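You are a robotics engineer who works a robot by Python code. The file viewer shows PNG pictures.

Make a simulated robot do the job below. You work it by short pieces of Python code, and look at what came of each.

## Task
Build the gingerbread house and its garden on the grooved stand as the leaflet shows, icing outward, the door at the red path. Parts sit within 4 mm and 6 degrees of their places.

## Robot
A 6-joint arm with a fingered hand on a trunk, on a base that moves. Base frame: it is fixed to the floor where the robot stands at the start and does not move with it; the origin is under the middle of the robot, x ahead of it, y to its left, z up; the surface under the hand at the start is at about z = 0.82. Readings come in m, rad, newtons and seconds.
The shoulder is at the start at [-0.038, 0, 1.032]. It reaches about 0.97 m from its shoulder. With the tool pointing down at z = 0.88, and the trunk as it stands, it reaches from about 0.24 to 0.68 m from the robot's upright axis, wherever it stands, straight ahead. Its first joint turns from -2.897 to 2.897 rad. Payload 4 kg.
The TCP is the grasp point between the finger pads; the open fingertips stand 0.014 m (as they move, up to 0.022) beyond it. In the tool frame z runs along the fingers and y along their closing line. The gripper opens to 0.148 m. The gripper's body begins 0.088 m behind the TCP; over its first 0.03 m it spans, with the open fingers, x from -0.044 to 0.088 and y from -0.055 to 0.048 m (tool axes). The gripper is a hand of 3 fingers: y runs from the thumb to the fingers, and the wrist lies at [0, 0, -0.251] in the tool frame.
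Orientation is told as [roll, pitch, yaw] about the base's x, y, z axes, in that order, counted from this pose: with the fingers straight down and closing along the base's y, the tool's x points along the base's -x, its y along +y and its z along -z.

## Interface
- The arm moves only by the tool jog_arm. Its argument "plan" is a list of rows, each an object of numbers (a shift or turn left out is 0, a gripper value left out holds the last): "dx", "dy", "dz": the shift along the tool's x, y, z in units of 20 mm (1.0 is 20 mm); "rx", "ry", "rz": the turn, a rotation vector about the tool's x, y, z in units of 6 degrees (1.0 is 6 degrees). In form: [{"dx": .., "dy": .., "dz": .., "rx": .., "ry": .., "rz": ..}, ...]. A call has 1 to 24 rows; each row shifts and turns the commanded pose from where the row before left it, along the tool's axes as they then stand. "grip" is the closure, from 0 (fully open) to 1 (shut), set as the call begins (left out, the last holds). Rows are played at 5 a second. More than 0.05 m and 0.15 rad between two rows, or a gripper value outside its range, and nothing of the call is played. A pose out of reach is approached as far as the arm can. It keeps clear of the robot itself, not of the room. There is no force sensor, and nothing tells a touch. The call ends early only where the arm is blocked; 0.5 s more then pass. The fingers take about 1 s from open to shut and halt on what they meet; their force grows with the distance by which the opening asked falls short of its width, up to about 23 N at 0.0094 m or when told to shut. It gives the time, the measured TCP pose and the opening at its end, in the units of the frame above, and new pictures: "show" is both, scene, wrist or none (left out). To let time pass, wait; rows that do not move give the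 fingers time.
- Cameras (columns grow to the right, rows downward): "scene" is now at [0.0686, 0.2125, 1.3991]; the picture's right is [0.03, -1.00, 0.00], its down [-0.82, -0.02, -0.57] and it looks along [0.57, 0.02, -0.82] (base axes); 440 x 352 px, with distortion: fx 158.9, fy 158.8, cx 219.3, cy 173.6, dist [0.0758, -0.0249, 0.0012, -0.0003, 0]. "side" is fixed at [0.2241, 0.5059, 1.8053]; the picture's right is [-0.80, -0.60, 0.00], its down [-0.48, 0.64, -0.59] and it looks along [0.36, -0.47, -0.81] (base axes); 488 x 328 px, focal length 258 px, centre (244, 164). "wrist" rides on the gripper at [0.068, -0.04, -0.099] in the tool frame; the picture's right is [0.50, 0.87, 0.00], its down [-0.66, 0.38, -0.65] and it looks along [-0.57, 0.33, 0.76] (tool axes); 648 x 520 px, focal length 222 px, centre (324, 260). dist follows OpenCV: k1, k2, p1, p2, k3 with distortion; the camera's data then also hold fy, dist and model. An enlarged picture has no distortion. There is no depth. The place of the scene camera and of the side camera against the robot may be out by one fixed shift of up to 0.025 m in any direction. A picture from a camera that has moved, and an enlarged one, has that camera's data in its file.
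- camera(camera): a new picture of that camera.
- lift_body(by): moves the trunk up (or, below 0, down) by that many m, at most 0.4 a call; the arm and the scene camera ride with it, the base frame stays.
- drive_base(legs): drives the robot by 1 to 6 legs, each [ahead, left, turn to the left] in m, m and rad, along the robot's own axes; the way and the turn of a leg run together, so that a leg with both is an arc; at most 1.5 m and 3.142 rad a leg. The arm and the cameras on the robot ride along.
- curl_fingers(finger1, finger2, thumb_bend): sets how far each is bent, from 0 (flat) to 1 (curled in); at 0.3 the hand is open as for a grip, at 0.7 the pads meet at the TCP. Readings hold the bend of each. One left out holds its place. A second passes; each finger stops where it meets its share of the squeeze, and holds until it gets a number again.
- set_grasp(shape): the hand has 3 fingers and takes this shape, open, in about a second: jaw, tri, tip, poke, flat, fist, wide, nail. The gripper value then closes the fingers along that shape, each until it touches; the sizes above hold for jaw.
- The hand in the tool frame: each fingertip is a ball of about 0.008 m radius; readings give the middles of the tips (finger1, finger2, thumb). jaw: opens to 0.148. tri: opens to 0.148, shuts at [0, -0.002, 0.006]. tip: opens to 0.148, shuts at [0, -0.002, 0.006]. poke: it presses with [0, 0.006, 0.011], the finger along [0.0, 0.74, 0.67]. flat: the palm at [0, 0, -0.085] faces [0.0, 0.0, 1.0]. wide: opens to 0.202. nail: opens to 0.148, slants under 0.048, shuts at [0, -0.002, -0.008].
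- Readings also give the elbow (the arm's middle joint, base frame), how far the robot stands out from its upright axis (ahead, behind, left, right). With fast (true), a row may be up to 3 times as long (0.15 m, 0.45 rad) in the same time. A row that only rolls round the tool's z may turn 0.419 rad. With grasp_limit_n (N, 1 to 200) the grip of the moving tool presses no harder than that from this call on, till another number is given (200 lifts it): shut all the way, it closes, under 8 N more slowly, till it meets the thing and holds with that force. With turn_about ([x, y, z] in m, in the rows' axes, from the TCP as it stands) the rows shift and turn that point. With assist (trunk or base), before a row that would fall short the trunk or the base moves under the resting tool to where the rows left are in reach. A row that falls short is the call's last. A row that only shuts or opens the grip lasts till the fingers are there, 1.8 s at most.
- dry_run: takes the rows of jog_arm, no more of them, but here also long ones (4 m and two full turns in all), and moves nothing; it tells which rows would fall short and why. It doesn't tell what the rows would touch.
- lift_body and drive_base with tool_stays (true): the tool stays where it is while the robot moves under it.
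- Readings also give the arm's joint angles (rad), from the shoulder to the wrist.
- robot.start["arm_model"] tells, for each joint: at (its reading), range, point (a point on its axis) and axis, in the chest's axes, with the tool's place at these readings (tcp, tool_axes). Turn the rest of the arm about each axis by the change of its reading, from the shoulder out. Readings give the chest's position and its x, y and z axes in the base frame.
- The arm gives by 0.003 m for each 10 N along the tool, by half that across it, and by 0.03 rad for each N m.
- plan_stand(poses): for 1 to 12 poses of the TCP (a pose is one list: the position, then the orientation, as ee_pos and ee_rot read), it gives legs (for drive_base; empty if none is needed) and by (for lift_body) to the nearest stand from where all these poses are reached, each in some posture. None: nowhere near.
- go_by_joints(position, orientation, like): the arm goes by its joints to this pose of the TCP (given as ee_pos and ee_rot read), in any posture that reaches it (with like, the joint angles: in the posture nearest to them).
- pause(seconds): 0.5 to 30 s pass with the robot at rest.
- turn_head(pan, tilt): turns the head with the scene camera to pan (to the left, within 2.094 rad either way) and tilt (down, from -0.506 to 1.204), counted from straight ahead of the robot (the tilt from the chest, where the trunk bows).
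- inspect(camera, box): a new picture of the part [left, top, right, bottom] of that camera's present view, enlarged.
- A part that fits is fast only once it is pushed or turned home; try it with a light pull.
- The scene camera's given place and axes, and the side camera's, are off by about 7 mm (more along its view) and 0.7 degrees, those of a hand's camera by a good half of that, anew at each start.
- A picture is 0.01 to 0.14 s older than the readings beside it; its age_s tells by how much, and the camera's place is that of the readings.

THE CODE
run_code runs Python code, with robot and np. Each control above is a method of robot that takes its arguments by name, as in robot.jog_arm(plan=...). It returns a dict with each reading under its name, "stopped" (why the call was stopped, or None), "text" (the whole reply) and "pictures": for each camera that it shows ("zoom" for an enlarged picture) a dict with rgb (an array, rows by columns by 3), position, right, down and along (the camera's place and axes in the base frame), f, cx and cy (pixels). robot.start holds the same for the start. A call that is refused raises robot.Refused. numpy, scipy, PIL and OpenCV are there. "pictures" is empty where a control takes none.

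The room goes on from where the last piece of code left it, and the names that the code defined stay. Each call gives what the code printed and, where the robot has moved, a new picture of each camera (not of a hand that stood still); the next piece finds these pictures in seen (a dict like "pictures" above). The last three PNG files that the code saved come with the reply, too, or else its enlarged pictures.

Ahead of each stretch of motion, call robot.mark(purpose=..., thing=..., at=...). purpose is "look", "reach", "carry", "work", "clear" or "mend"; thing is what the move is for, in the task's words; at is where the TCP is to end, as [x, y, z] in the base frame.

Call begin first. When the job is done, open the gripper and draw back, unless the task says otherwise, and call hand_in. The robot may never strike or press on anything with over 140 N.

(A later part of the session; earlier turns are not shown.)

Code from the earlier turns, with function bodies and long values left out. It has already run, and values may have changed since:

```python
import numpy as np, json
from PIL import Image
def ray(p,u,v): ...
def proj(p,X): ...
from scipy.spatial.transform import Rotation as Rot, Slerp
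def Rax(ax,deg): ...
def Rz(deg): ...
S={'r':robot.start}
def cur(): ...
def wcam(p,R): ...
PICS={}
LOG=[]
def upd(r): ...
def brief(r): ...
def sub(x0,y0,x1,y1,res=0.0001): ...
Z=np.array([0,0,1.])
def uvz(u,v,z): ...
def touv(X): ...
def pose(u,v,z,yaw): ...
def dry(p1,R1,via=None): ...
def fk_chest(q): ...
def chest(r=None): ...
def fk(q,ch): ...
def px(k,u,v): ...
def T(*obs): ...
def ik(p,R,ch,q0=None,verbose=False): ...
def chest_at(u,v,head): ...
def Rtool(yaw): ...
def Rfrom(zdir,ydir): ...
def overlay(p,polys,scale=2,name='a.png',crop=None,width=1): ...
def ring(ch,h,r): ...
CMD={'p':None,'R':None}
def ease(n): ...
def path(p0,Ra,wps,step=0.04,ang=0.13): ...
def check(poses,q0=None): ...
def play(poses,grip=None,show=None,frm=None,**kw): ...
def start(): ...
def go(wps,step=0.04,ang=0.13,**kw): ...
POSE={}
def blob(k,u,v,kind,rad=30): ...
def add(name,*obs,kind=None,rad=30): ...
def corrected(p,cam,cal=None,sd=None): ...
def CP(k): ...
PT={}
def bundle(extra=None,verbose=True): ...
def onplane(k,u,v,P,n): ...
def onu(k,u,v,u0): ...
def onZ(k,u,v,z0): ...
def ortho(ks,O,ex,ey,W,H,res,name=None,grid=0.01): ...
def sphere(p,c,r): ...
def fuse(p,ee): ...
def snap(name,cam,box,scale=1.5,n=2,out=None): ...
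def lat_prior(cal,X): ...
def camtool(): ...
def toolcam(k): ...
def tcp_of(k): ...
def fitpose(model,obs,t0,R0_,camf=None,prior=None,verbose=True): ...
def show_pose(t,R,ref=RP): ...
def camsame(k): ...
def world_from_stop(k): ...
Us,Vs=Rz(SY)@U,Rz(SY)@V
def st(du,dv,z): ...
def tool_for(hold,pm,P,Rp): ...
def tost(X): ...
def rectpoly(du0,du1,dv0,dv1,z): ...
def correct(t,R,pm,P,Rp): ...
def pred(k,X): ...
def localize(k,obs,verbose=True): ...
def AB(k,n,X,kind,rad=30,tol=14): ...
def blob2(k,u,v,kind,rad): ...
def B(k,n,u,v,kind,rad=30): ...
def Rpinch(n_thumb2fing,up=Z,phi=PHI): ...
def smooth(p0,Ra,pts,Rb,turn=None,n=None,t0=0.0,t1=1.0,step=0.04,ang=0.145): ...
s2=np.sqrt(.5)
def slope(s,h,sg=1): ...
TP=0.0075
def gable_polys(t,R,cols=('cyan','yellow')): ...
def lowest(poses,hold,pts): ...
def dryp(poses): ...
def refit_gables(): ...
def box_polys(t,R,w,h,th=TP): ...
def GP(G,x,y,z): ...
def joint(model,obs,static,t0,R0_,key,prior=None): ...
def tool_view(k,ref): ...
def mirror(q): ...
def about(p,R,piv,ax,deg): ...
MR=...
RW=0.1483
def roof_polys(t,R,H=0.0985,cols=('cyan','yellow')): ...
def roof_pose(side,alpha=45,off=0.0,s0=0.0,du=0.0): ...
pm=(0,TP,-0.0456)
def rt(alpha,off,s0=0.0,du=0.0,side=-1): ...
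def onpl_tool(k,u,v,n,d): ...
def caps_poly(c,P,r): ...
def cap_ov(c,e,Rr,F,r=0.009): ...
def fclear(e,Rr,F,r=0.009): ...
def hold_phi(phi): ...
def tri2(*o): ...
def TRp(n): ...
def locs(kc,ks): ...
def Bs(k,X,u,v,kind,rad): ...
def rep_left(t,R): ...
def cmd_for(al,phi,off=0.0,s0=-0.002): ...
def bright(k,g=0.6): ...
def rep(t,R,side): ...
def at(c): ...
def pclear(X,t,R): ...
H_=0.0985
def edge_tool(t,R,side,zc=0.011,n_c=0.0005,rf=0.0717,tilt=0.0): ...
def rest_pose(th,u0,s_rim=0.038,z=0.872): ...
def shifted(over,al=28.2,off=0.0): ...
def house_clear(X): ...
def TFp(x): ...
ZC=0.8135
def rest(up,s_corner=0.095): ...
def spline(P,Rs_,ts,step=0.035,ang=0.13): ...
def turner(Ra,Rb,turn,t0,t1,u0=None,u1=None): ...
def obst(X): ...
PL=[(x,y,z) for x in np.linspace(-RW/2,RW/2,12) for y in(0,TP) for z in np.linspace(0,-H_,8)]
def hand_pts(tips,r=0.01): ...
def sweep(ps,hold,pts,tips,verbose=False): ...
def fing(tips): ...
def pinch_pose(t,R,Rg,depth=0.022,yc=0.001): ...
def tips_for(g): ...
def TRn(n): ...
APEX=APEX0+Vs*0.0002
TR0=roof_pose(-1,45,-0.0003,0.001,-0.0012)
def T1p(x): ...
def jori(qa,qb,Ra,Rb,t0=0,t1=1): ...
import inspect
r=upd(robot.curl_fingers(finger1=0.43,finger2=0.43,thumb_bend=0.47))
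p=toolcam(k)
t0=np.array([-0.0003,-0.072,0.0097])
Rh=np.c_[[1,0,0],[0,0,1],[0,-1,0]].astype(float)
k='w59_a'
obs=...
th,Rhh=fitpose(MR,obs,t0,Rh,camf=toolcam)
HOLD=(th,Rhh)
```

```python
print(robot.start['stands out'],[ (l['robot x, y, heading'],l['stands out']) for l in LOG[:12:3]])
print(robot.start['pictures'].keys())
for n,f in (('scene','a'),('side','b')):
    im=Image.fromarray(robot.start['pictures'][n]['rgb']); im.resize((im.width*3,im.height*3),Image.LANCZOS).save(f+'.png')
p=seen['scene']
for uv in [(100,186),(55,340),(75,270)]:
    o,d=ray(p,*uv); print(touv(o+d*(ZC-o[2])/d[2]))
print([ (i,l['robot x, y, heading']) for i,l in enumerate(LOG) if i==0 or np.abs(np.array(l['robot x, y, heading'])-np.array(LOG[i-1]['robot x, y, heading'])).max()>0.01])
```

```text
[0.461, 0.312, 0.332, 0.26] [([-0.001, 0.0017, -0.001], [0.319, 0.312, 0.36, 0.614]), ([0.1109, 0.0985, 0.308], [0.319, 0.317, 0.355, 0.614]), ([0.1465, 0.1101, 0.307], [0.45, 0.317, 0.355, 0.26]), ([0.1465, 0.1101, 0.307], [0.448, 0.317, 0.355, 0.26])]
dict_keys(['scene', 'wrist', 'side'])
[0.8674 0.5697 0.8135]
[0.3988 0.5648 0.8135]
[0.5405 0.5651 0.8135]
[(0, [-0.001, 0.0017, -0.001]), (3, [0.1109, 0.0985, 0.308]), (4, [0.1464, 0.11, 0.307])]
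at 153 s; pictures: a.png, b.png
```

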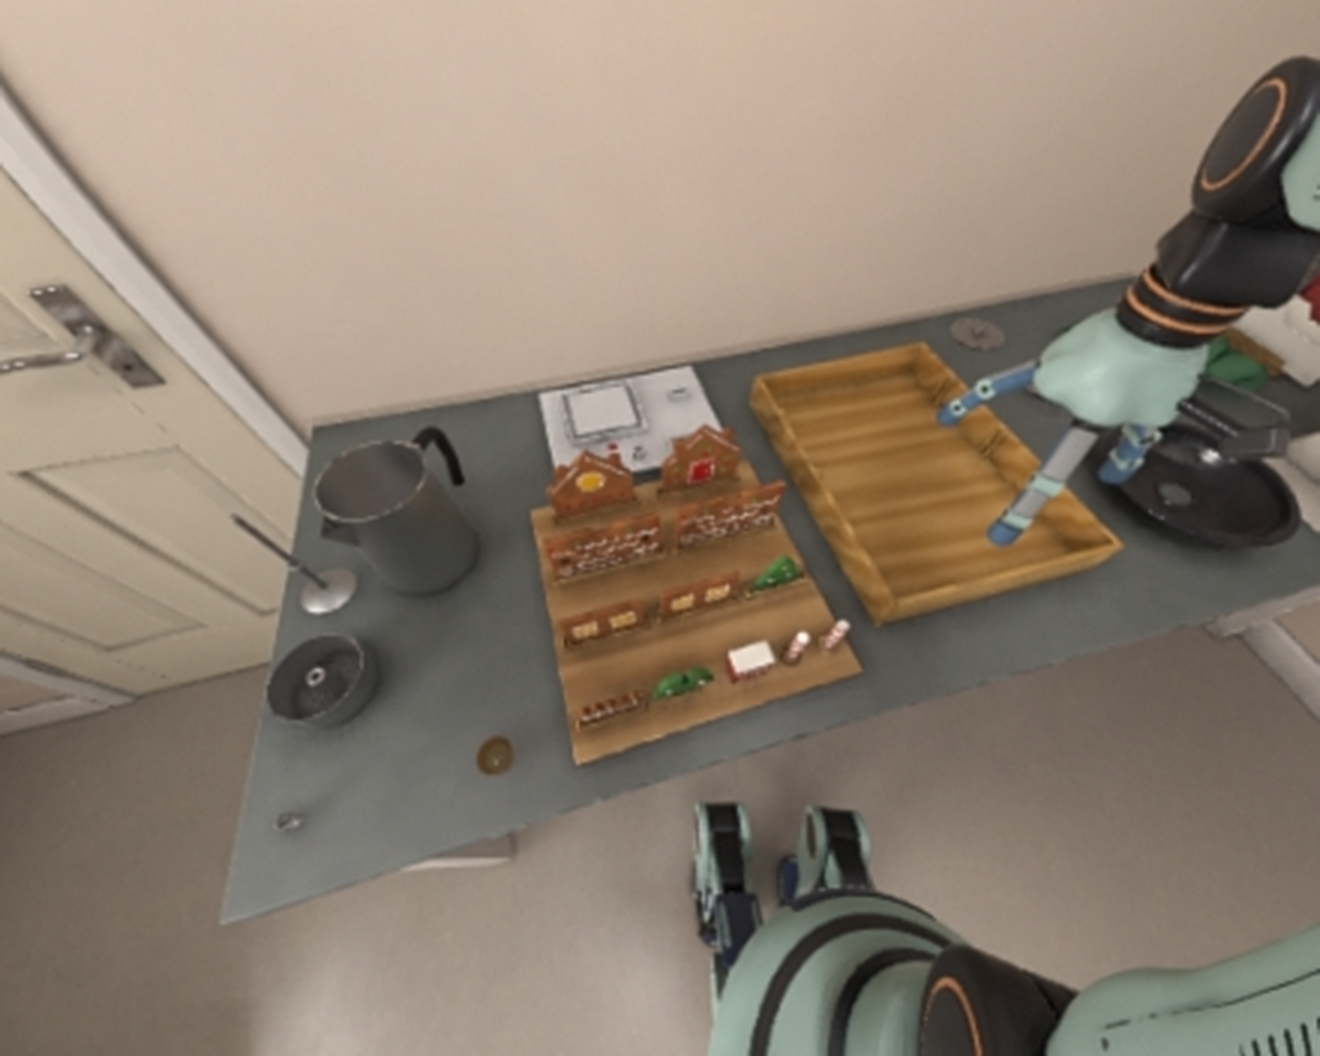

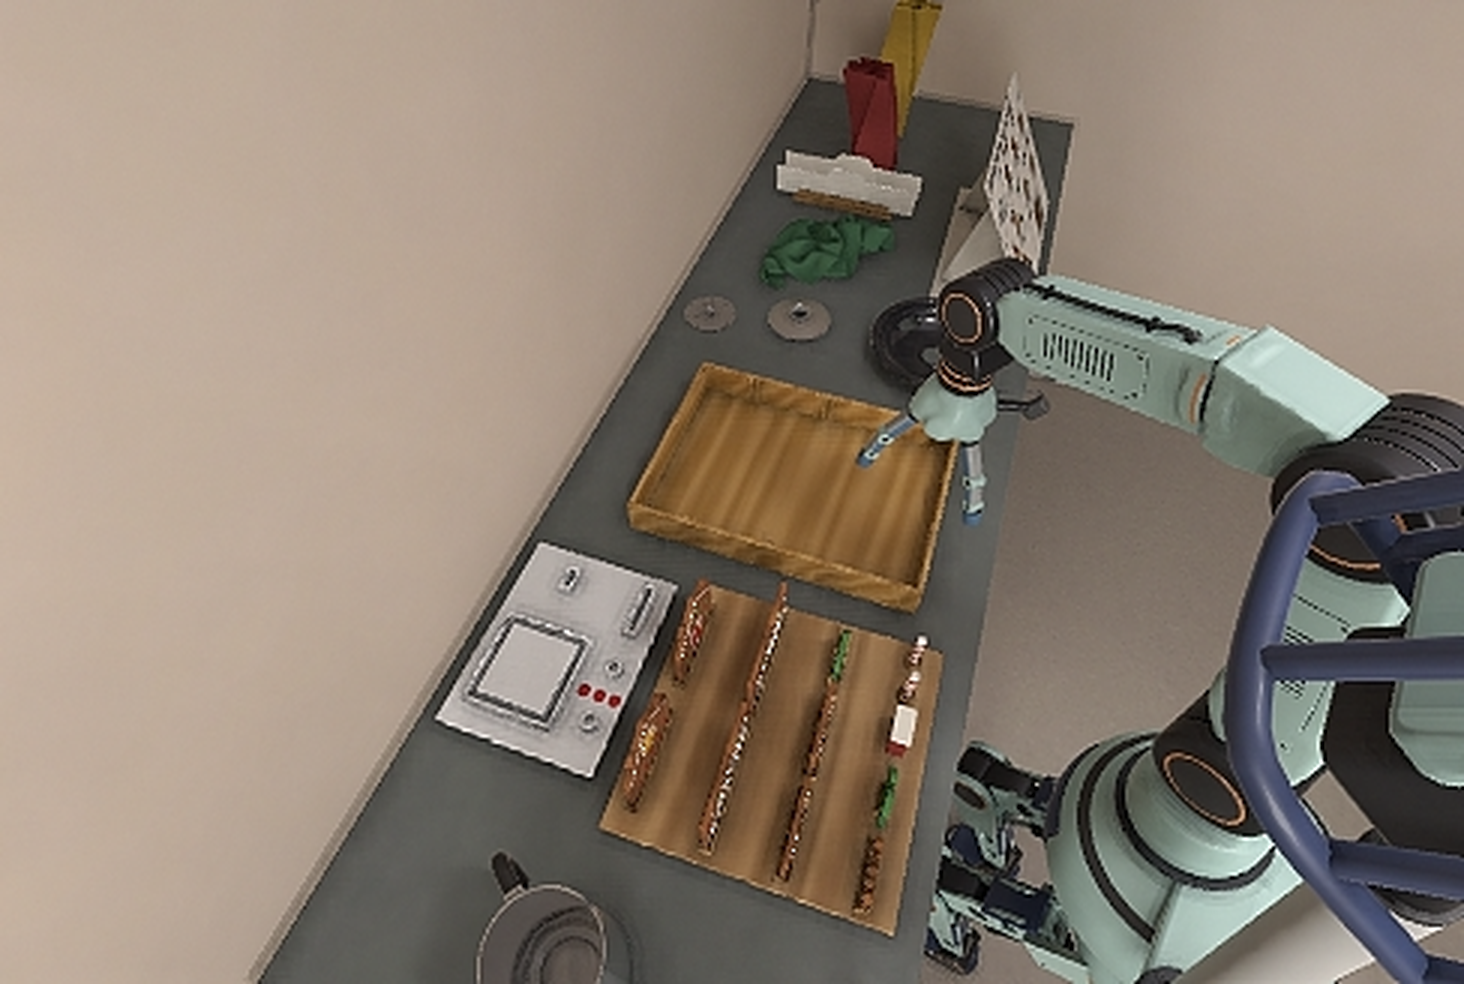

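```python
p=robot.start['pictures']['scene']
for uv in [(515,835),(512,862),(400,868),(1210,625),(1225,635),(1320,690)]:
    o,d=ray(p,uv[0]/3,uv[1]/3); print(uv,[touv(o+d*(z-o[2])/d[2]).round(3).tolist() for z in (0,0.4,0.7,0.78)])
for uv in [(695,805),(750,805),(865,810)]:
    o,d=ray(p,uv[0]/3,uv[1]/3); print('knee',uv,[touv(o+d*(z-o[2])/d[2]).round(3).tolist() for z in (0.1,0.3,0.5)])
im=Image.fromarray(p['rgb']).crop((110,250,200,310)); im.resize((900,600),Image.LANCZOS).save('a.png')
print([k for k in PICS if POSE[k]['cam']=='scene'][:20])
```

```text
(515, 835) [[0.285, 0.492, 0.0], [0.241, 0.403, 0.4], [0.208, 0.337, 0.7], [0.199, 0.319, 0.78]]
(512, 862) [[0.236, 0.504, 0.0], [0.206, 0.412, 0.4], [0.183, 0.342, 0.7], [0.177, 0.324, 0.78]]
(400, 868) [[0.302, 0.75, 0.0], [0.253, 0.587, 0.4], [0.216, 0.465, 0.7], [0.207, 0.433, 0.78]]
(1210, 625) [[0.248, -1.562, 0.0], [0.215, -1.063, 0.4], [0.19, -0.69, 0.7], [0.183, -0.59, 0.78]]
(1225, 635) [[0.212, -1.575, 0.0], [0.189, -1.073, 0.4], [0.172, -0.697, 0.7], [0.167, -0.596, 0.78]]
(1320, 690) [[0.014, -1.684, 0.0], [0.047, -1.151, 0.4], [0.073, -0.751, 0.7], [0.079, -0.644, 0.78]]
knee (695, 805) [[0.211, 0.068, 0.1], [0.199, 0.085, 0.3], [0.187, 0.103, 0.5]]
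knee (750, 805) [[0.176, -0.054, 0.1], [0.169, -0.018, 0.3], [0.162, 0.018, 0.5]]
knee (865, 810) [[0.098, -0.302, 0.1], [0.103, -0.228, 0.3], [0.108, -0.153, 0.5]]
['c1_a', 'c1_b', 'c1_c', 'z5', 'c2_a', 'c3_a', 'c4_a', 'c5_a', 'c6_a', 'c7_a', 'c8_a', 'c9_a', 'c10_a', 'c11_a', 'c12_a', 'c14_a', 'c16_a', 'c16_b', 'c17_a', 'c18_a']
at 153 s; pictures: a.png
```

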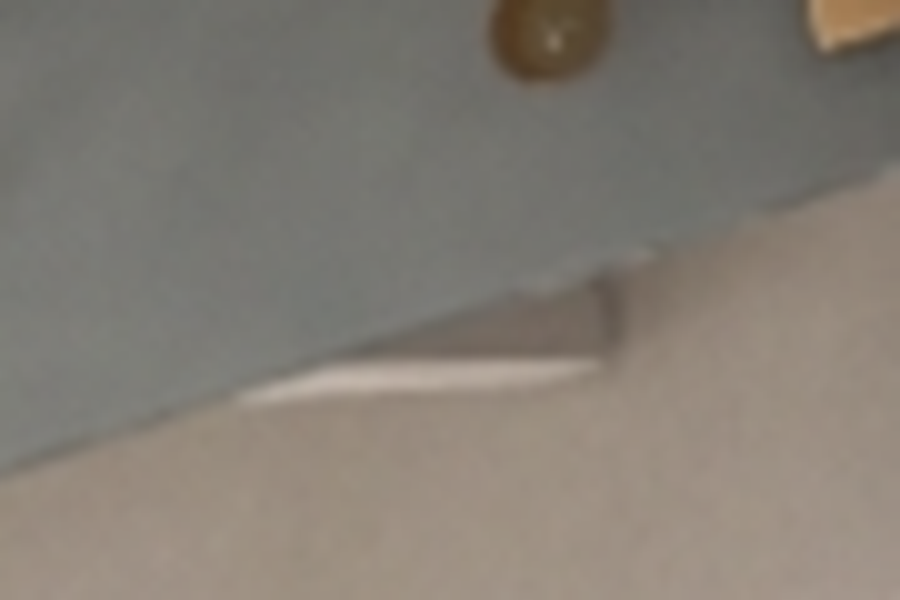

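```python
def chest_shift(du,dv):
    c=chest(); return c[0]+uvz(du,dv,0),c[1]
def chk(poses,chs,q0):
    q=np.array(q0); qs=[];es=[]
    for p,R in poses:
        q,e=ik(p,R,chs,q); qs.append(q); es.append(e)
    qs=np.array(qs); return dict(err=round(max(es),4),qmin=qs.min(0).round(2),qmax=qs.max(0).round(2),qend=qs[-1].round(2))
p0,Ra=start(); tips=S['r']['fingertips']
P,Rp=rt(45,0.024,0,-0.0005,+1); pH,RH=tool_for(HOLD,pm,P,Rp)
Rv=Rax(Us,45)@RH
print('vert',touv(Rv.T).round(3), 'now',touv(Ra.T).round(3))
pA=uvz(0.715,-0.135,1.008)
seg1=[(p0+Z*0.006,Ra)]+smooth(p0+Z*0.006,Ra,[p0+Z*0.08,pA],Rv,turn=45,t0=0.1,t1=1.0,step=0.025,ang=0.12)
print(len(seg1),chk(seg1,chest(),S['r']['joint angles']),sweep(seg1[1:],HOLD,PL,tips))
DV=0.156
segd=[(pA+uvz(0,DV*s,0),Rv) for s in np.linspace(0,1,9)]; print(sweep(segd,HOLD,PL,tips))
pB=pA+uvz(0,DV,0); n_=(Vs+Z)*s2
seg3=spline([pB,uvz(0.745,0.12,1.012),uvz(0.758,0.185,0.978),pH],turner(Rv,RH,0,0.3,0.9),None,step=0.025,ang=0.11)
print(len(seg3),chk(seg3,chest_shift(0,DV),chk(seg1,chest(),S['r']['joint angles'])['qend'])); print(sweep(seg3,HOLD,PL,tips,True))
```

```text
vert [[-1.     0.001 -0.003]
 [ 0.001  1.     0.004]
 [ 0.003  0.004 -1.   ]] now [[-0.688  0.726  0.004]
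 [ 0.726  0.688  0.011]
 [ 0.005  0.011 -1.   ]]
9 {'err': 0.0, 'qmin': array([ 0.38,  0.46,  0.  ,  0.83,  0.09,  1.35, -1.94]), 'qmax': array([ 0.45,  0.5 ,  0.  ,  1.09,  0.11,  1.63, -1.22]), 'qend': array([ 0.38,  0.46,  0.  ,  0.83,  0.09,  1.63, -1.94])} {'house': 127, 'pitcher': 412, 'low': 82, 'tray': 26, 'wall': 76}
{'house': 35, 'pitcher': 257, 'low': 143, 'tray': 111, 'wall': 78}
11 {'err': 0.0, 'qmin': array([-0.26,  0.45,  0.  ,  0.79, -0.8 ,  1.58, -1.89]), 'qmax': array([ 0.33,  0.58,  0.  ,  1.02,  0.08,  1.66, -1.22]), 'qend': array([-0.25,  0.58,  0.  ,  1.02, -0.8 ,  1.58, -1.22])}
0 [0.723  0.0435 1.0114] {'house': (31, 24), 'pitcher': (252, 235), 'low': (151, 146), 'tray': (138, 128), 'wall': (70, 75)}
1 [0.7306 0.0663 1.0138] {'house': (31, 26), 'pitcher': (230, 213), 'low': (153, 149), 'tray': (161, 150), 'wall': (62, 67)}
2 [0.7369 0.0872 1.0145] {'house': (30, 26), 'pitcher': (210, 193), 'low': (153, 148), 'tray': (181, 171), 'wall': (56, 61)}
3 [0.7416 0.1052 1.0137] {'house': (29, 31), 'pitcher': (194, 174), 'low': (149, 144), 'tray': (198, 189), 'wall': (51, 56)}
4 [0.7459 0.1244 1.0113] {'house': (29, 39), 'pitcher': (178, 151), 'low': (145, 138), 'tray': (217, 208), 'wall': (47, 52)}
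5 [0.7498 0.1442 1.007 ] {'house': (30, 45), 'pitcher': (161, 128), 'low': (138, 131), 'tray': (237, 229), 'wall': (43, 48)}
6 [0.7531 0.1625 1.0003] {'house': (33, 47), 'pitcher': (146, 109), 'low': (129, 122), 'tray': (256, 250), 'wall': (40, 45)}
7 [0.7559 0.1769 0.9907] {'house': (36, 45), 'pitcher': (136, 97), 'low': (118, 110), 'tray': (273, 267), 'wall': (37, 42)}
8 [0.758  0.1851 0.9778] {'house': (35, 40), 'pitcher': (131, 84), 'low': (104, 95), 'tray': (284, 279), 'wall': (35, 40)}
9 [0.7596 0.1856 0.9615] {'house': (30, 29), 'pitcher': (134, 81), 'low': (87, 78), 'tray': (288, 285), 'wall': (33, 38)}
10 [0.7611 0.18   0.9382] {'house': (10, 8), 'pitcher': (140, 80), 'low': (64, 54), 'tray': (282, 279), 'wall': (32, 37)}
{'house': 8, 'pitcher': 80, 'low': 54, 'tray': 128, 'wall': 32}
at 153 s; pictures: none, as the robot has not moved
```

```python
robot.mark(purpose='carry',thing='left roof plate',at=pA.tolist())
r=play(seg1)
print(r['fingertips'])
snap('w60_a','wrist',[60,0,620,440],2,out='a')
k='w60_a'
o2=[B(k,'redR',540,110,'red',50),B(k,'gR',464,318,'green',35),B(k,'gL',375,564,'green',25),B(k,'redL',346,641,'red',22)]
print(np.round([o[2:] for o in o2],1).tolist(),np.round([o[2:] for o in obs[:4]],1).tolist())
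```

```text
t 154.9 uvz [ 0.7152 -0.1355  1.0087] err mm [ 0.2 -0.5  0.7] deg [ 0.06  0.2  -0.42] w 0.1039 q [0.379, 0.469, 0.0, 0.822, 0.089, 1.642, -1.93] stopped None
{"joints allow a turn about the tool's z of": [4.887, -1.047]}
[[0.0571, 0.0359, 0.0076], [-0.0547, 0.0345, 0.0069], [-0.0005, -0.0689, 0.0083]]
[[541.6, 115.4], [468.4, 319.8], [379.1, 562.8], [350.4, 639.1]] [[539.8, 110.2], [463.7, 318.5], [374.9, 563.5], [346.4, 640.9]]
at 155 s; pictures: scene, wrist, side, a.png
```

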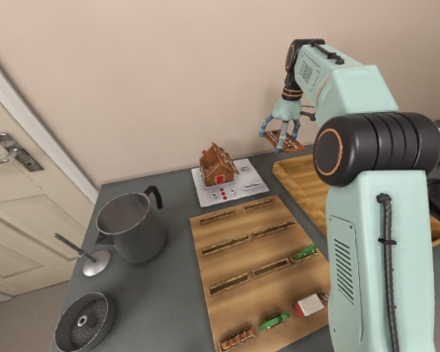

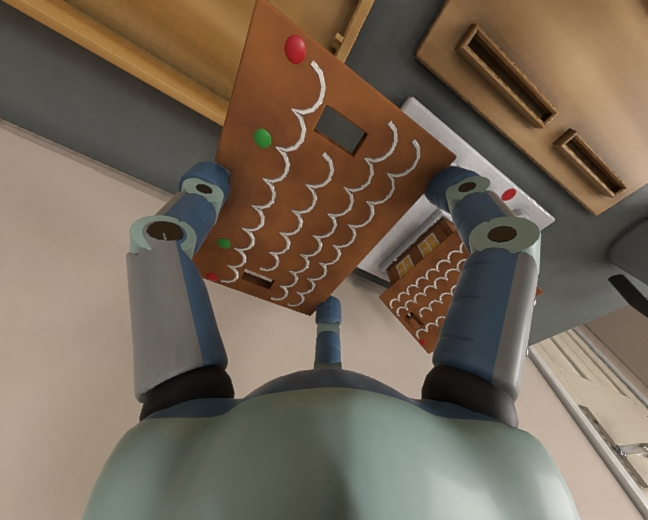

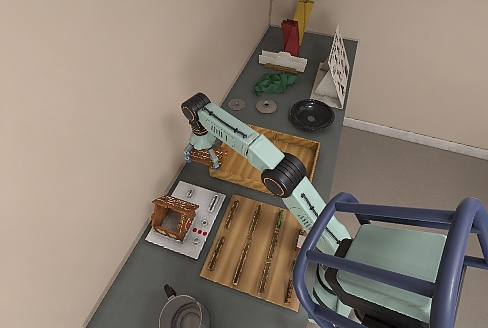

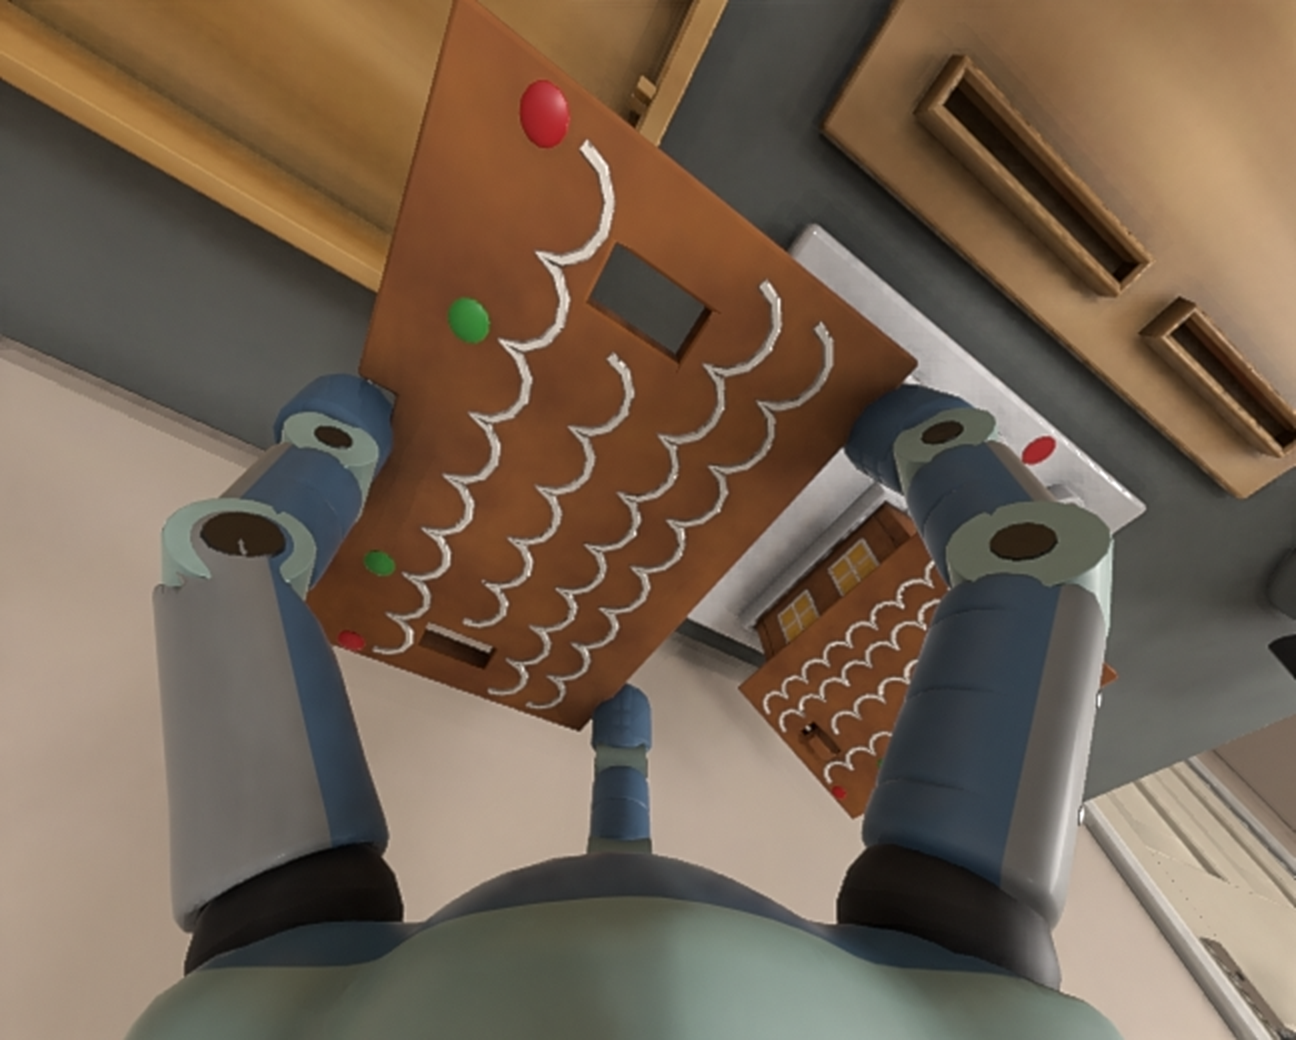

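```python
snap('c60_a','scene',[215,280,335,352],2)
snap('c60_b','scene',[190,135,275,205],2)
robot.mark(purpose='carry',thing='left roof plate',at=pB.tolist())
pre=cur(); preC=(CMD['p'].copy(),CMD['R'].copy()); b0=np.array(S['r']['robot x, y, heading'])
r=upd(robot.drive_base(legs=[[-0.002,DV,0]])); CMD['p']=CMD['R']=None
print(r['text']); b1=np.array(r['robot x, y, heading']); print(touv(np.r_[b1[:2],0]),np.degrees(b1[2]),touv(cur()[0]))
```

```text
t: 157.1
ee_pos: [0.6729, 0.2387, 1.0082]
ee_rot: [0.005, -0.002, 0.306]
gripper_width: 0.1039
shape: fingers
bend: [0.37, 0.39, 0.35]
fingertips: [[0.0571, 0.0359, 0.0076], [-0.0547, 0.0345, 0.0069], [-0.0005, -0.0689, 0.0083]]
joint angles: [0.379, 0.469, 0.0, 0.824, 0.089, 1.641, -1.932]
elbow: [0.3337, 0.2527, 1.198]
trunk travel left (down, up): [-0.083, 0.234]
robot x, y, heading: [0.0908, 0.2574, 0.308]
stands out: [0.622, 0.317, 0.355, 0.272]
chest position: [0.0382, 0.2387, 0.9374]
chest axes: [[0.9285, 0.2968, -0.2232], [-0.3045, 0.9525, -0.0001], [0.2126, 0.0681, 0.9748]]
head pan, tilt: [-0.302, 0.749]
[0.1659 0.2167 0.    ] 17.647100090029355 [0.7137 0.0191 1.0082]
at 157 s; pictures: scene, wrist, side, 662_zoom.png, 663_zoom.png, 664_zoom.png
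```

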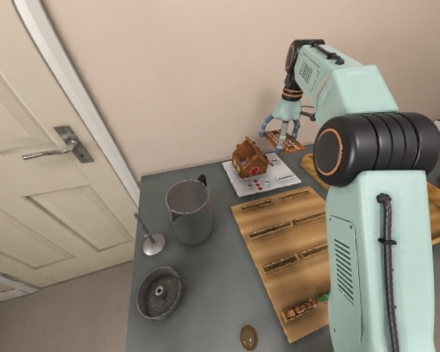

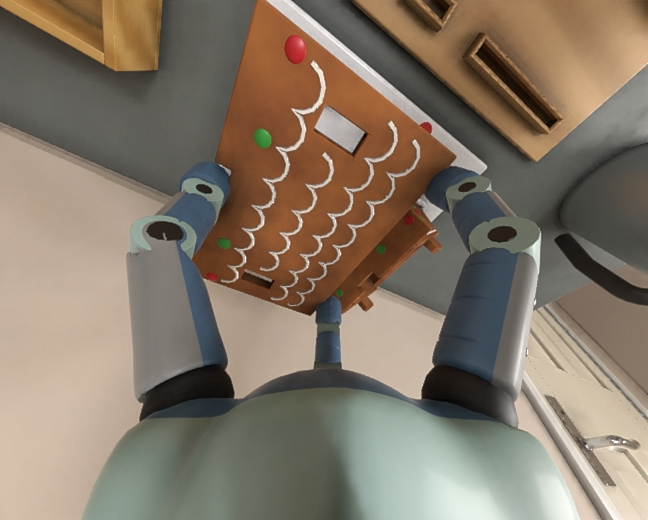

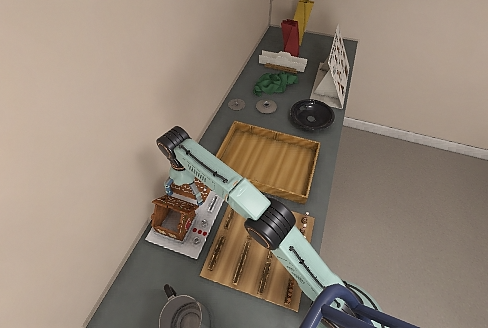

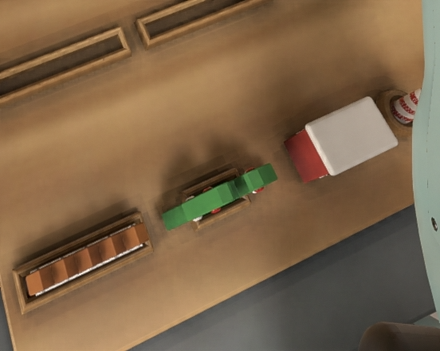

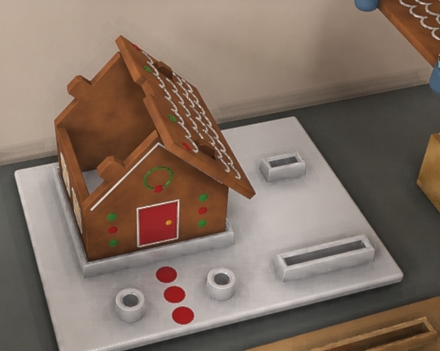

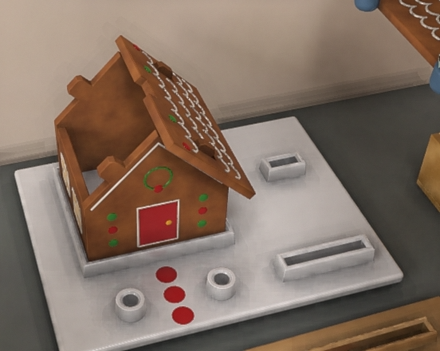

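```python
snap('c61_a','scene',[220,125,305,200],2.5)
snap('w61_a','wrist',[320,170,480,330],2)
def hpolys():
    P=roof_polys(*TR0)
    for n in ['red1','red2','red3','sockR','sockL','treeslot','fslot','d_knob','d_redL','d_redR']: P.append(([PT[n]],'lime'))
    for sx in(-1,1):
        for e in (-1,1):
            o=APEX+Us*(sx*0.0546+e*TP/2)
            P.append(([o]+[o+Vs*a+Z*b for a,b in((0.0257,-0.0257),(0.0338,-0.0175),(0.0373,-0.0175),(0.0458,-0.026),(0.0458,-0.0296),(0.0377,-0.0377),(0.0596,-0.0596))],'magenta'))
    return P
overlay(bright('c61_a'),hpolys(),2.5,'a.png'); overlay(bright('w61_a'),hpolys(),2,'b.png')
```

```text
at 157 s; pictures: a.png, b.png
```

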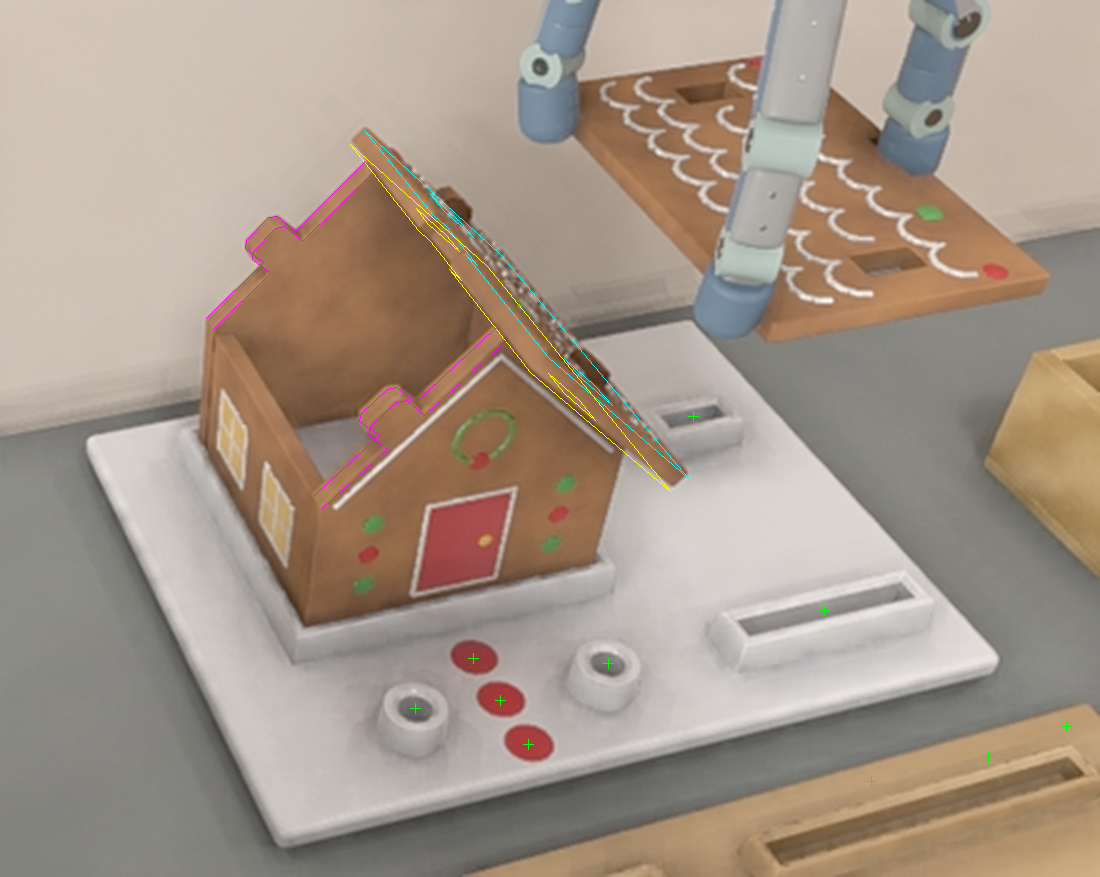

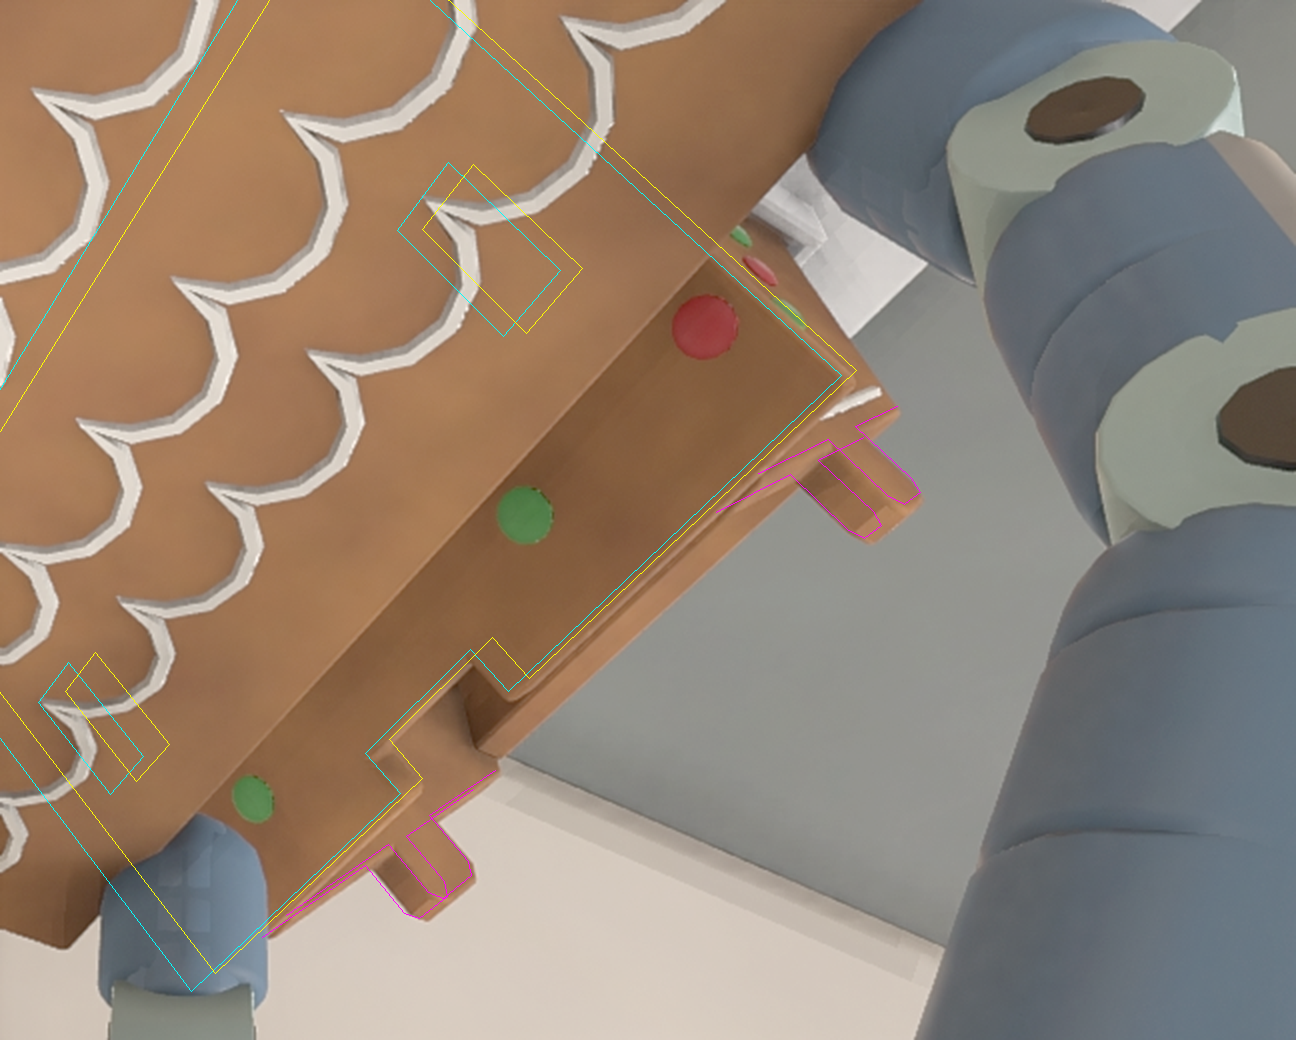

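```python
k='w60_a'
obs=o2+[(k,(RW/2,0,-H_),918,364),(k,(-RW/2,0,-H_),582,729),(k,(0.0128,0,0),360,374),(k,'hRot',618,243),(k,'hRob',716,311),(k,'hRib',680,363),(k,'hRit',586,300),(k,'hLot',420,643),(k,'hLib',497,650)]
th,Rhh=fitpose(MR,obs,*HOLD,camf=toolcam); print(th,np.degrees(Rot.from_matrix(Rhh@Rh.T).as_rotvec())); HOLD=(th,Rhh)
P,Rp=rt(45,0.022,0,-0.0005,+1); pH,RH=tool_for(HOLD,pm,P,Rp)
p0,Ra=start(); tips=S['r']['fingertips']
seg3=spline([p0,uvz(0.745,0.12,1.012),uvz(0.758,0.185,0.978),pH+n_*0.008],turner(Ra,RH,0,0.3,0.9),None,step=0.025,ang=0.11)+[(pH,RH)]
print(len(seg3),check(seg3),sweep(seg3,HOLD,PL,tips)); print(dryp(seg3))
robot.mark(purpose='carry',thing='left roof plate',at=pH.tolist())
r=play(seg3)
snap('w62_a','wrist',[60,0,620,440],2,out='a')
snap('c62_a','scene',[220,125,305,200],2.5,out='b')
snap('s62_a','side',[140,180,215,255],2.5,out='c')
```

```text
res [2.0, 1.8, 0.7, 1.0, 1.3, 2.5, 1.2, 2.4, 1.3, 0.5, 0.9, 1.4, 1.5]
sd [0.21 0.16 0.64 0.59 0.37 0.17]
[ 0.0001 -0.0704  0.012 ] [-0.4369  0.4655  0.7805]
12 {'err': 0.0, 'qmin': array([-0.27,  0.45,  0.  ,  0.78, -0.82,  1.57, -1.89]), 'qmax': array([ 0.33,  0.58,  0.  ,  1.03,  0.08,  1.67, -1.21]), 'qend': array([-0.25,  0.58,  0.  ,  1.03, -0.82,  1.57, -1.21])} {'house': 8, 'pitcher': 75, 'low': 53, 'tray': 126, 'wall': 32}
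every row is in reach

t 160.0 uvz [0.7609 0.1786 0.9363] err mm [ 0.   0.1 -1.3] deg [ 0.17 -0.23  0.17] w 0.1035 q [-0.251, 0.576, 0.0, 1.037, -0.817, 1.562, -1.211] stopped None
{"joints allow a turn about the tool's z of": [4.189, -1.745]}
at 160 s; pictures: scene, wrist, side, a.png, b.png, c.png
```

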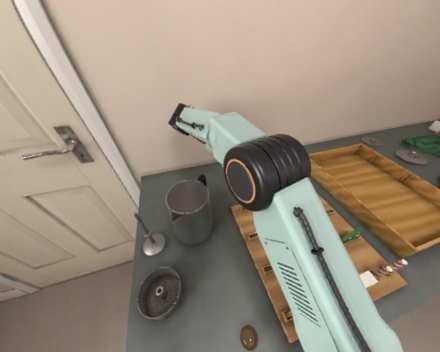

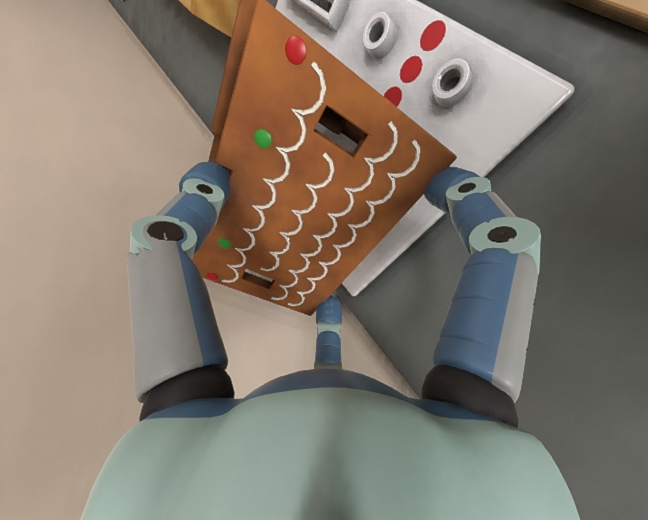

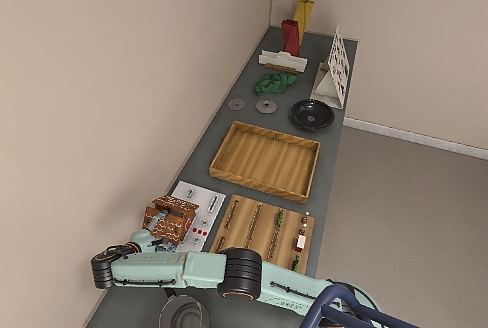

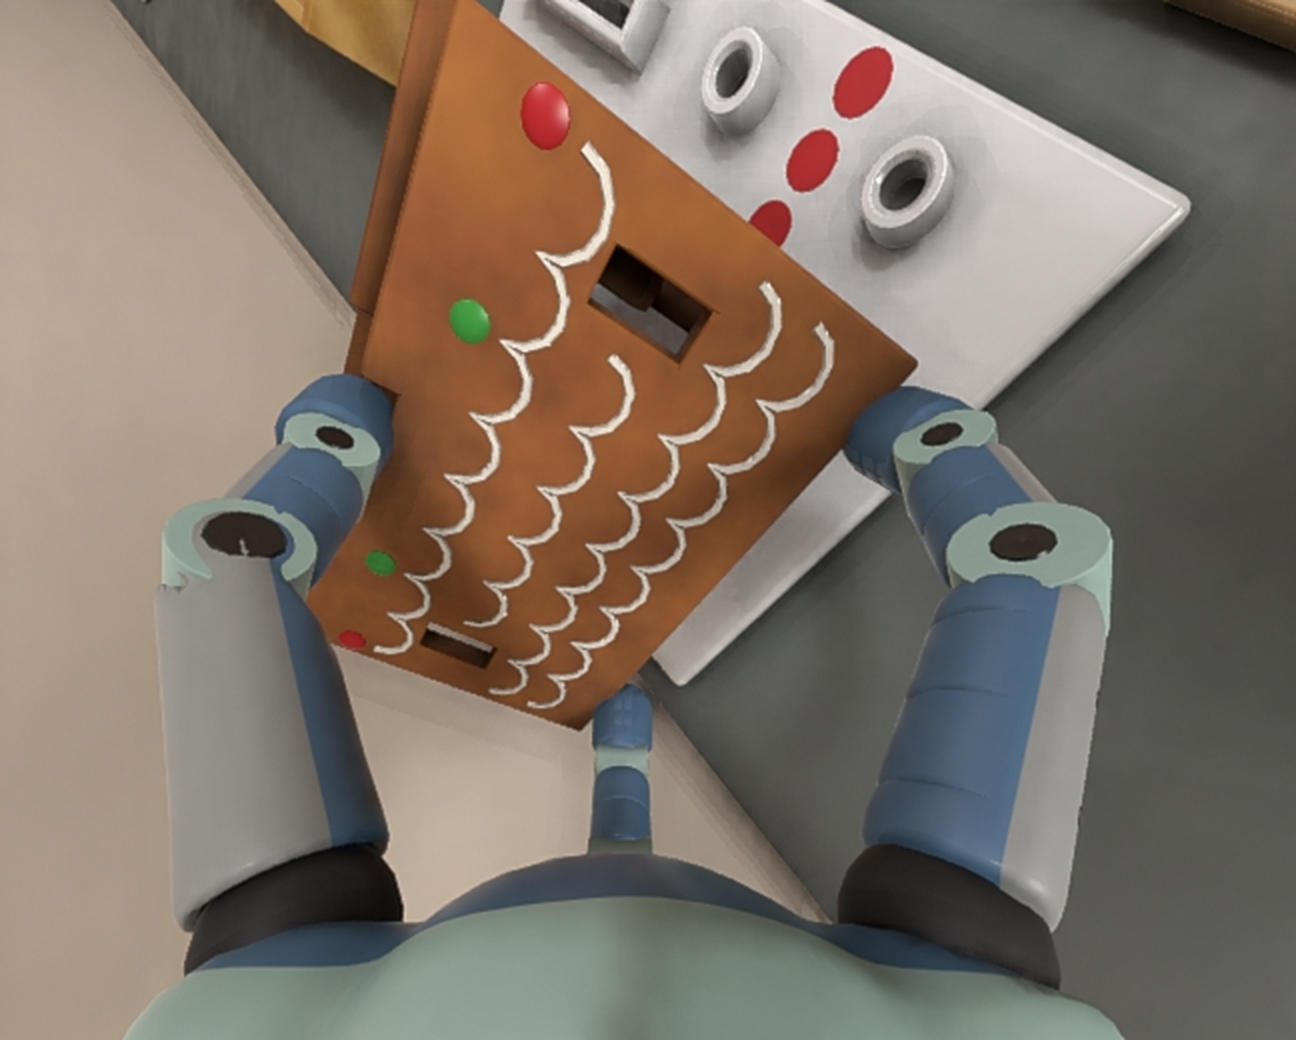

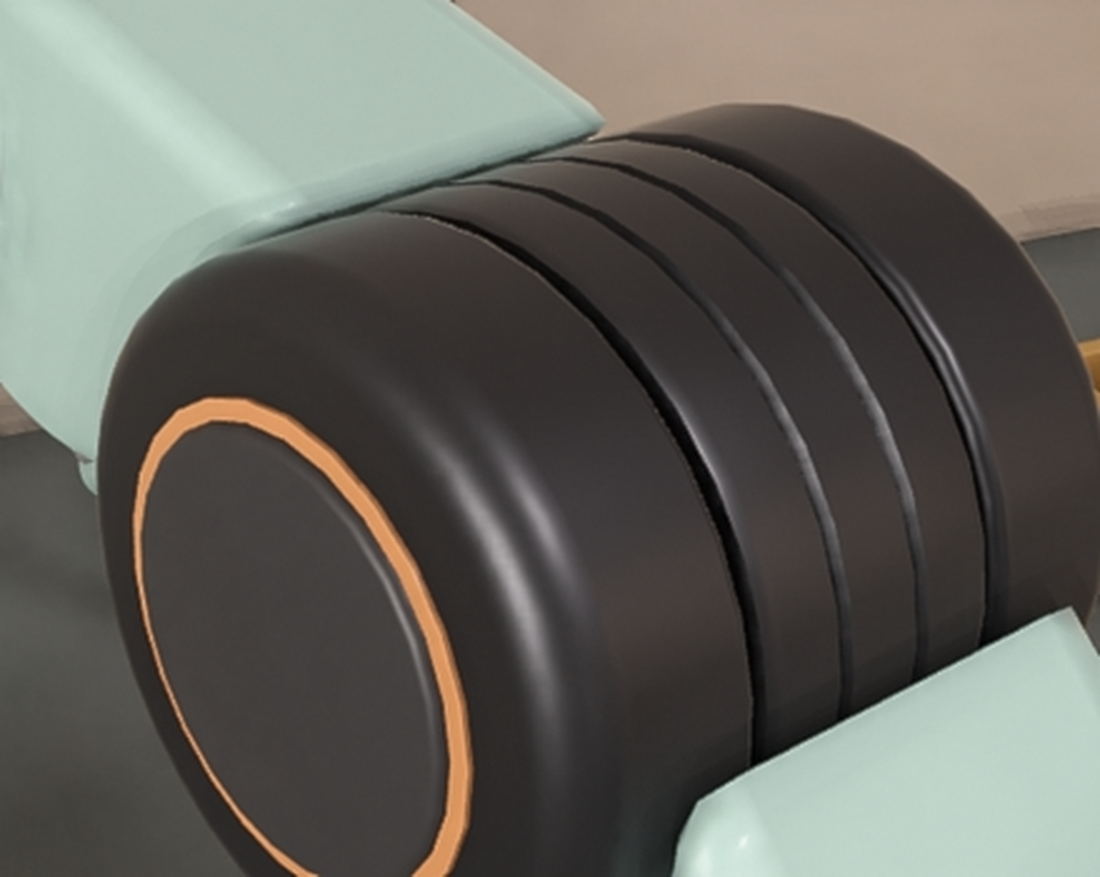

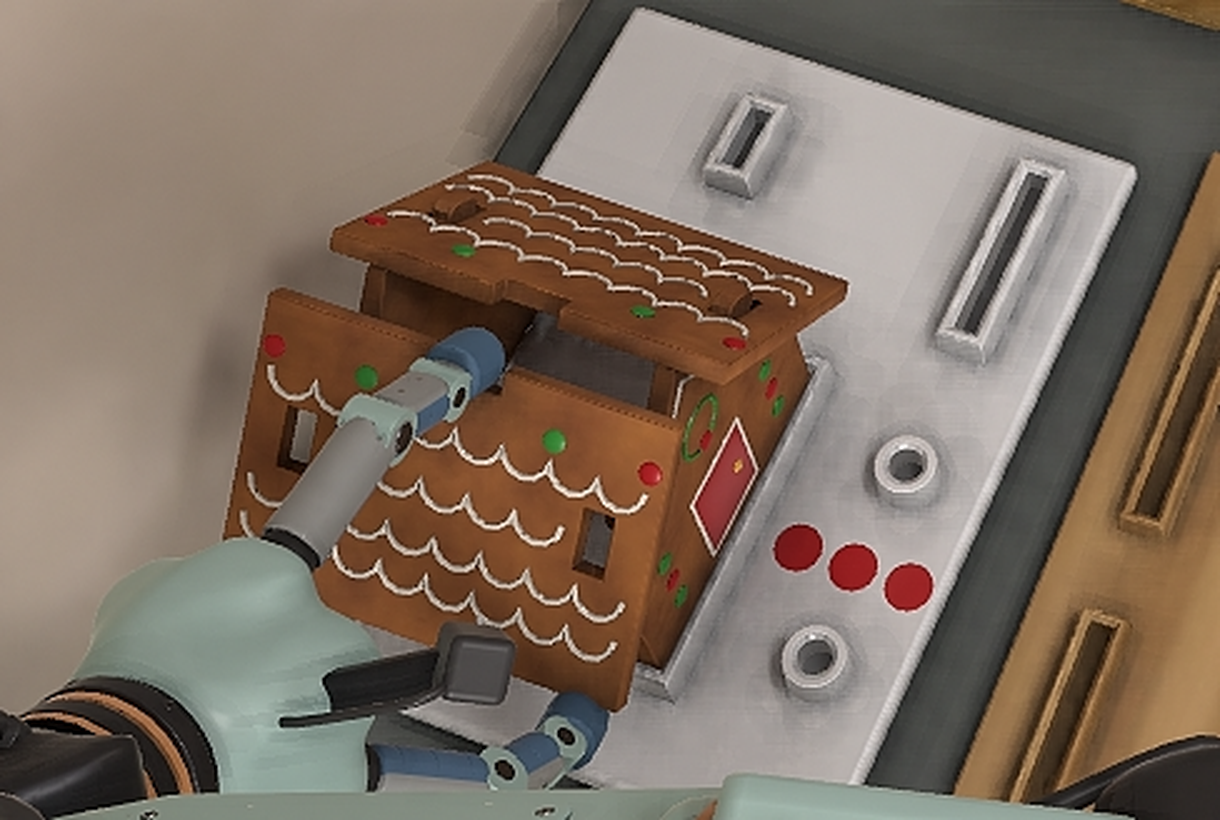

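```python
ks='s62_a'; k='w62_a'
localize(ks,[B(ks,'red1',798,547,'red',40),B(ks,'red2',853,567,'red',40),B(ks,'red3',908,587,'red',40),(ks,'sockR',906,463),(ks,'sockL',815,656),(ks,'fslot',1003,250),(ks,'treeslot',751,137)])
print('right plate px pred',{n:((proj(CP(ks),TRn(n))[0]+.5)*2.5-.5).round(1).tolist() for n in('redL','gL','gR','redR')})
rp=[B(ks,'redL',375,220,'red',20),B(ks,'gL',463,250,'green',20),B(ks,'gR',643,312,'green',20),B(ks,'redR',734,343,'red',20)]; print([np.round(o[2:],1).tolist() for o in rp])
ow=[B(k,'redR',545,116,'red',50),B(k,'gR',470,320,'green',35),B(k,'gL',380,563,'green',25),B(k,'redL',352,639,'red',22),(k,(RW/2,0,-H_),918,364),(k,(-RW/2,0,-H_),582,729),(k,(0.0128,0,0),361,374),(k,'hRot',619,244),(k,'hRob',717,312),(k,'hRib',681,363),(k,'hRit',587,301),(k,'hLot',421,643),(k,'hLib',498,650)]
os_=[B(ks,'redL',275,345,'red',22),B(ks,'gL',366,377,'green',22),B(ks,'gR',553,441,'green',22),B(ks,'redR',650,473,'red',22),(ks,(RW/2,0,-H_),623,711),(ks,(-RW/2,0,0),270,294)]
stat=[B(k,'red3',863,82,'red',55),B(k,'red2',812,160,'red',48),(k,'sockL',905,187),(k,'sockR',733,74),(k,'st_BL',680,686)]
print(np.round((proj(CP(k),PT['st_BL'])[0]+.5)*2-.5))
p_,R_=tcp_of(k); tL,RL=joint(MR,ow+os_,stat[:4],p_+R_@HOLD[0],R_@HOLD[1],('wrist',POSE[k]['stop']))
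rep(tL,RL,+1)
overlay(bright(ks),hpolys()+roof_polys(tL,RL),2.5,'a.png'); overlay(bright(k),hpolys()+roof_polys(tL,RL),2,'b.png')
```

```text
s62_a shift [-0.2  0.  -0.   0.1 -0.   0.4] res [0.32 0.32 0.32 0.32 0.16 1.44 1.76]
right plate px pred {'redL': [737.0, 343.9], 'gL': [645.8, 312.5], 'gR': [467.1, 251.0], 'redR': [379.7, 220.9]}
[[375.3, 220.6], [462.7, 249.7], [642.8, 311.5], [733.0, 342.4]]
[687. 691.]
res [2.  1.7 1.1 1.1 1.5 1.8 0.9 2.5 1.8 0.6 0.7 1.3 1.3 0.9 0.6 0.  0.5 2.  1.4 1.4 1.3 1.6 1. ] stop [-1.1  4.1 -1.4  0.3  0.4  1.7]
alpha 45.0  gap to shoulder 22.4 mm  s0 5.4  du -0.2 yaw/roll [-0.55 -0.21]
  lug corners in plate (x,depth from underside,s): [(54.6, -10.4, 31.1), (54.5, -7.9, 33.6), (54.5, -7.9, 45.6), (54.5, -10.4, 48.1)]
  lug corners in plate (x,depth from underside,s): [(-54.6, -11.4, 30.7), (-54.6, -9.0, 33.2), (-54.7, -9.0, 45.2), (-54.7, -11.5, 47.7)]
at 160 s; pictures: a.png, b.png
```

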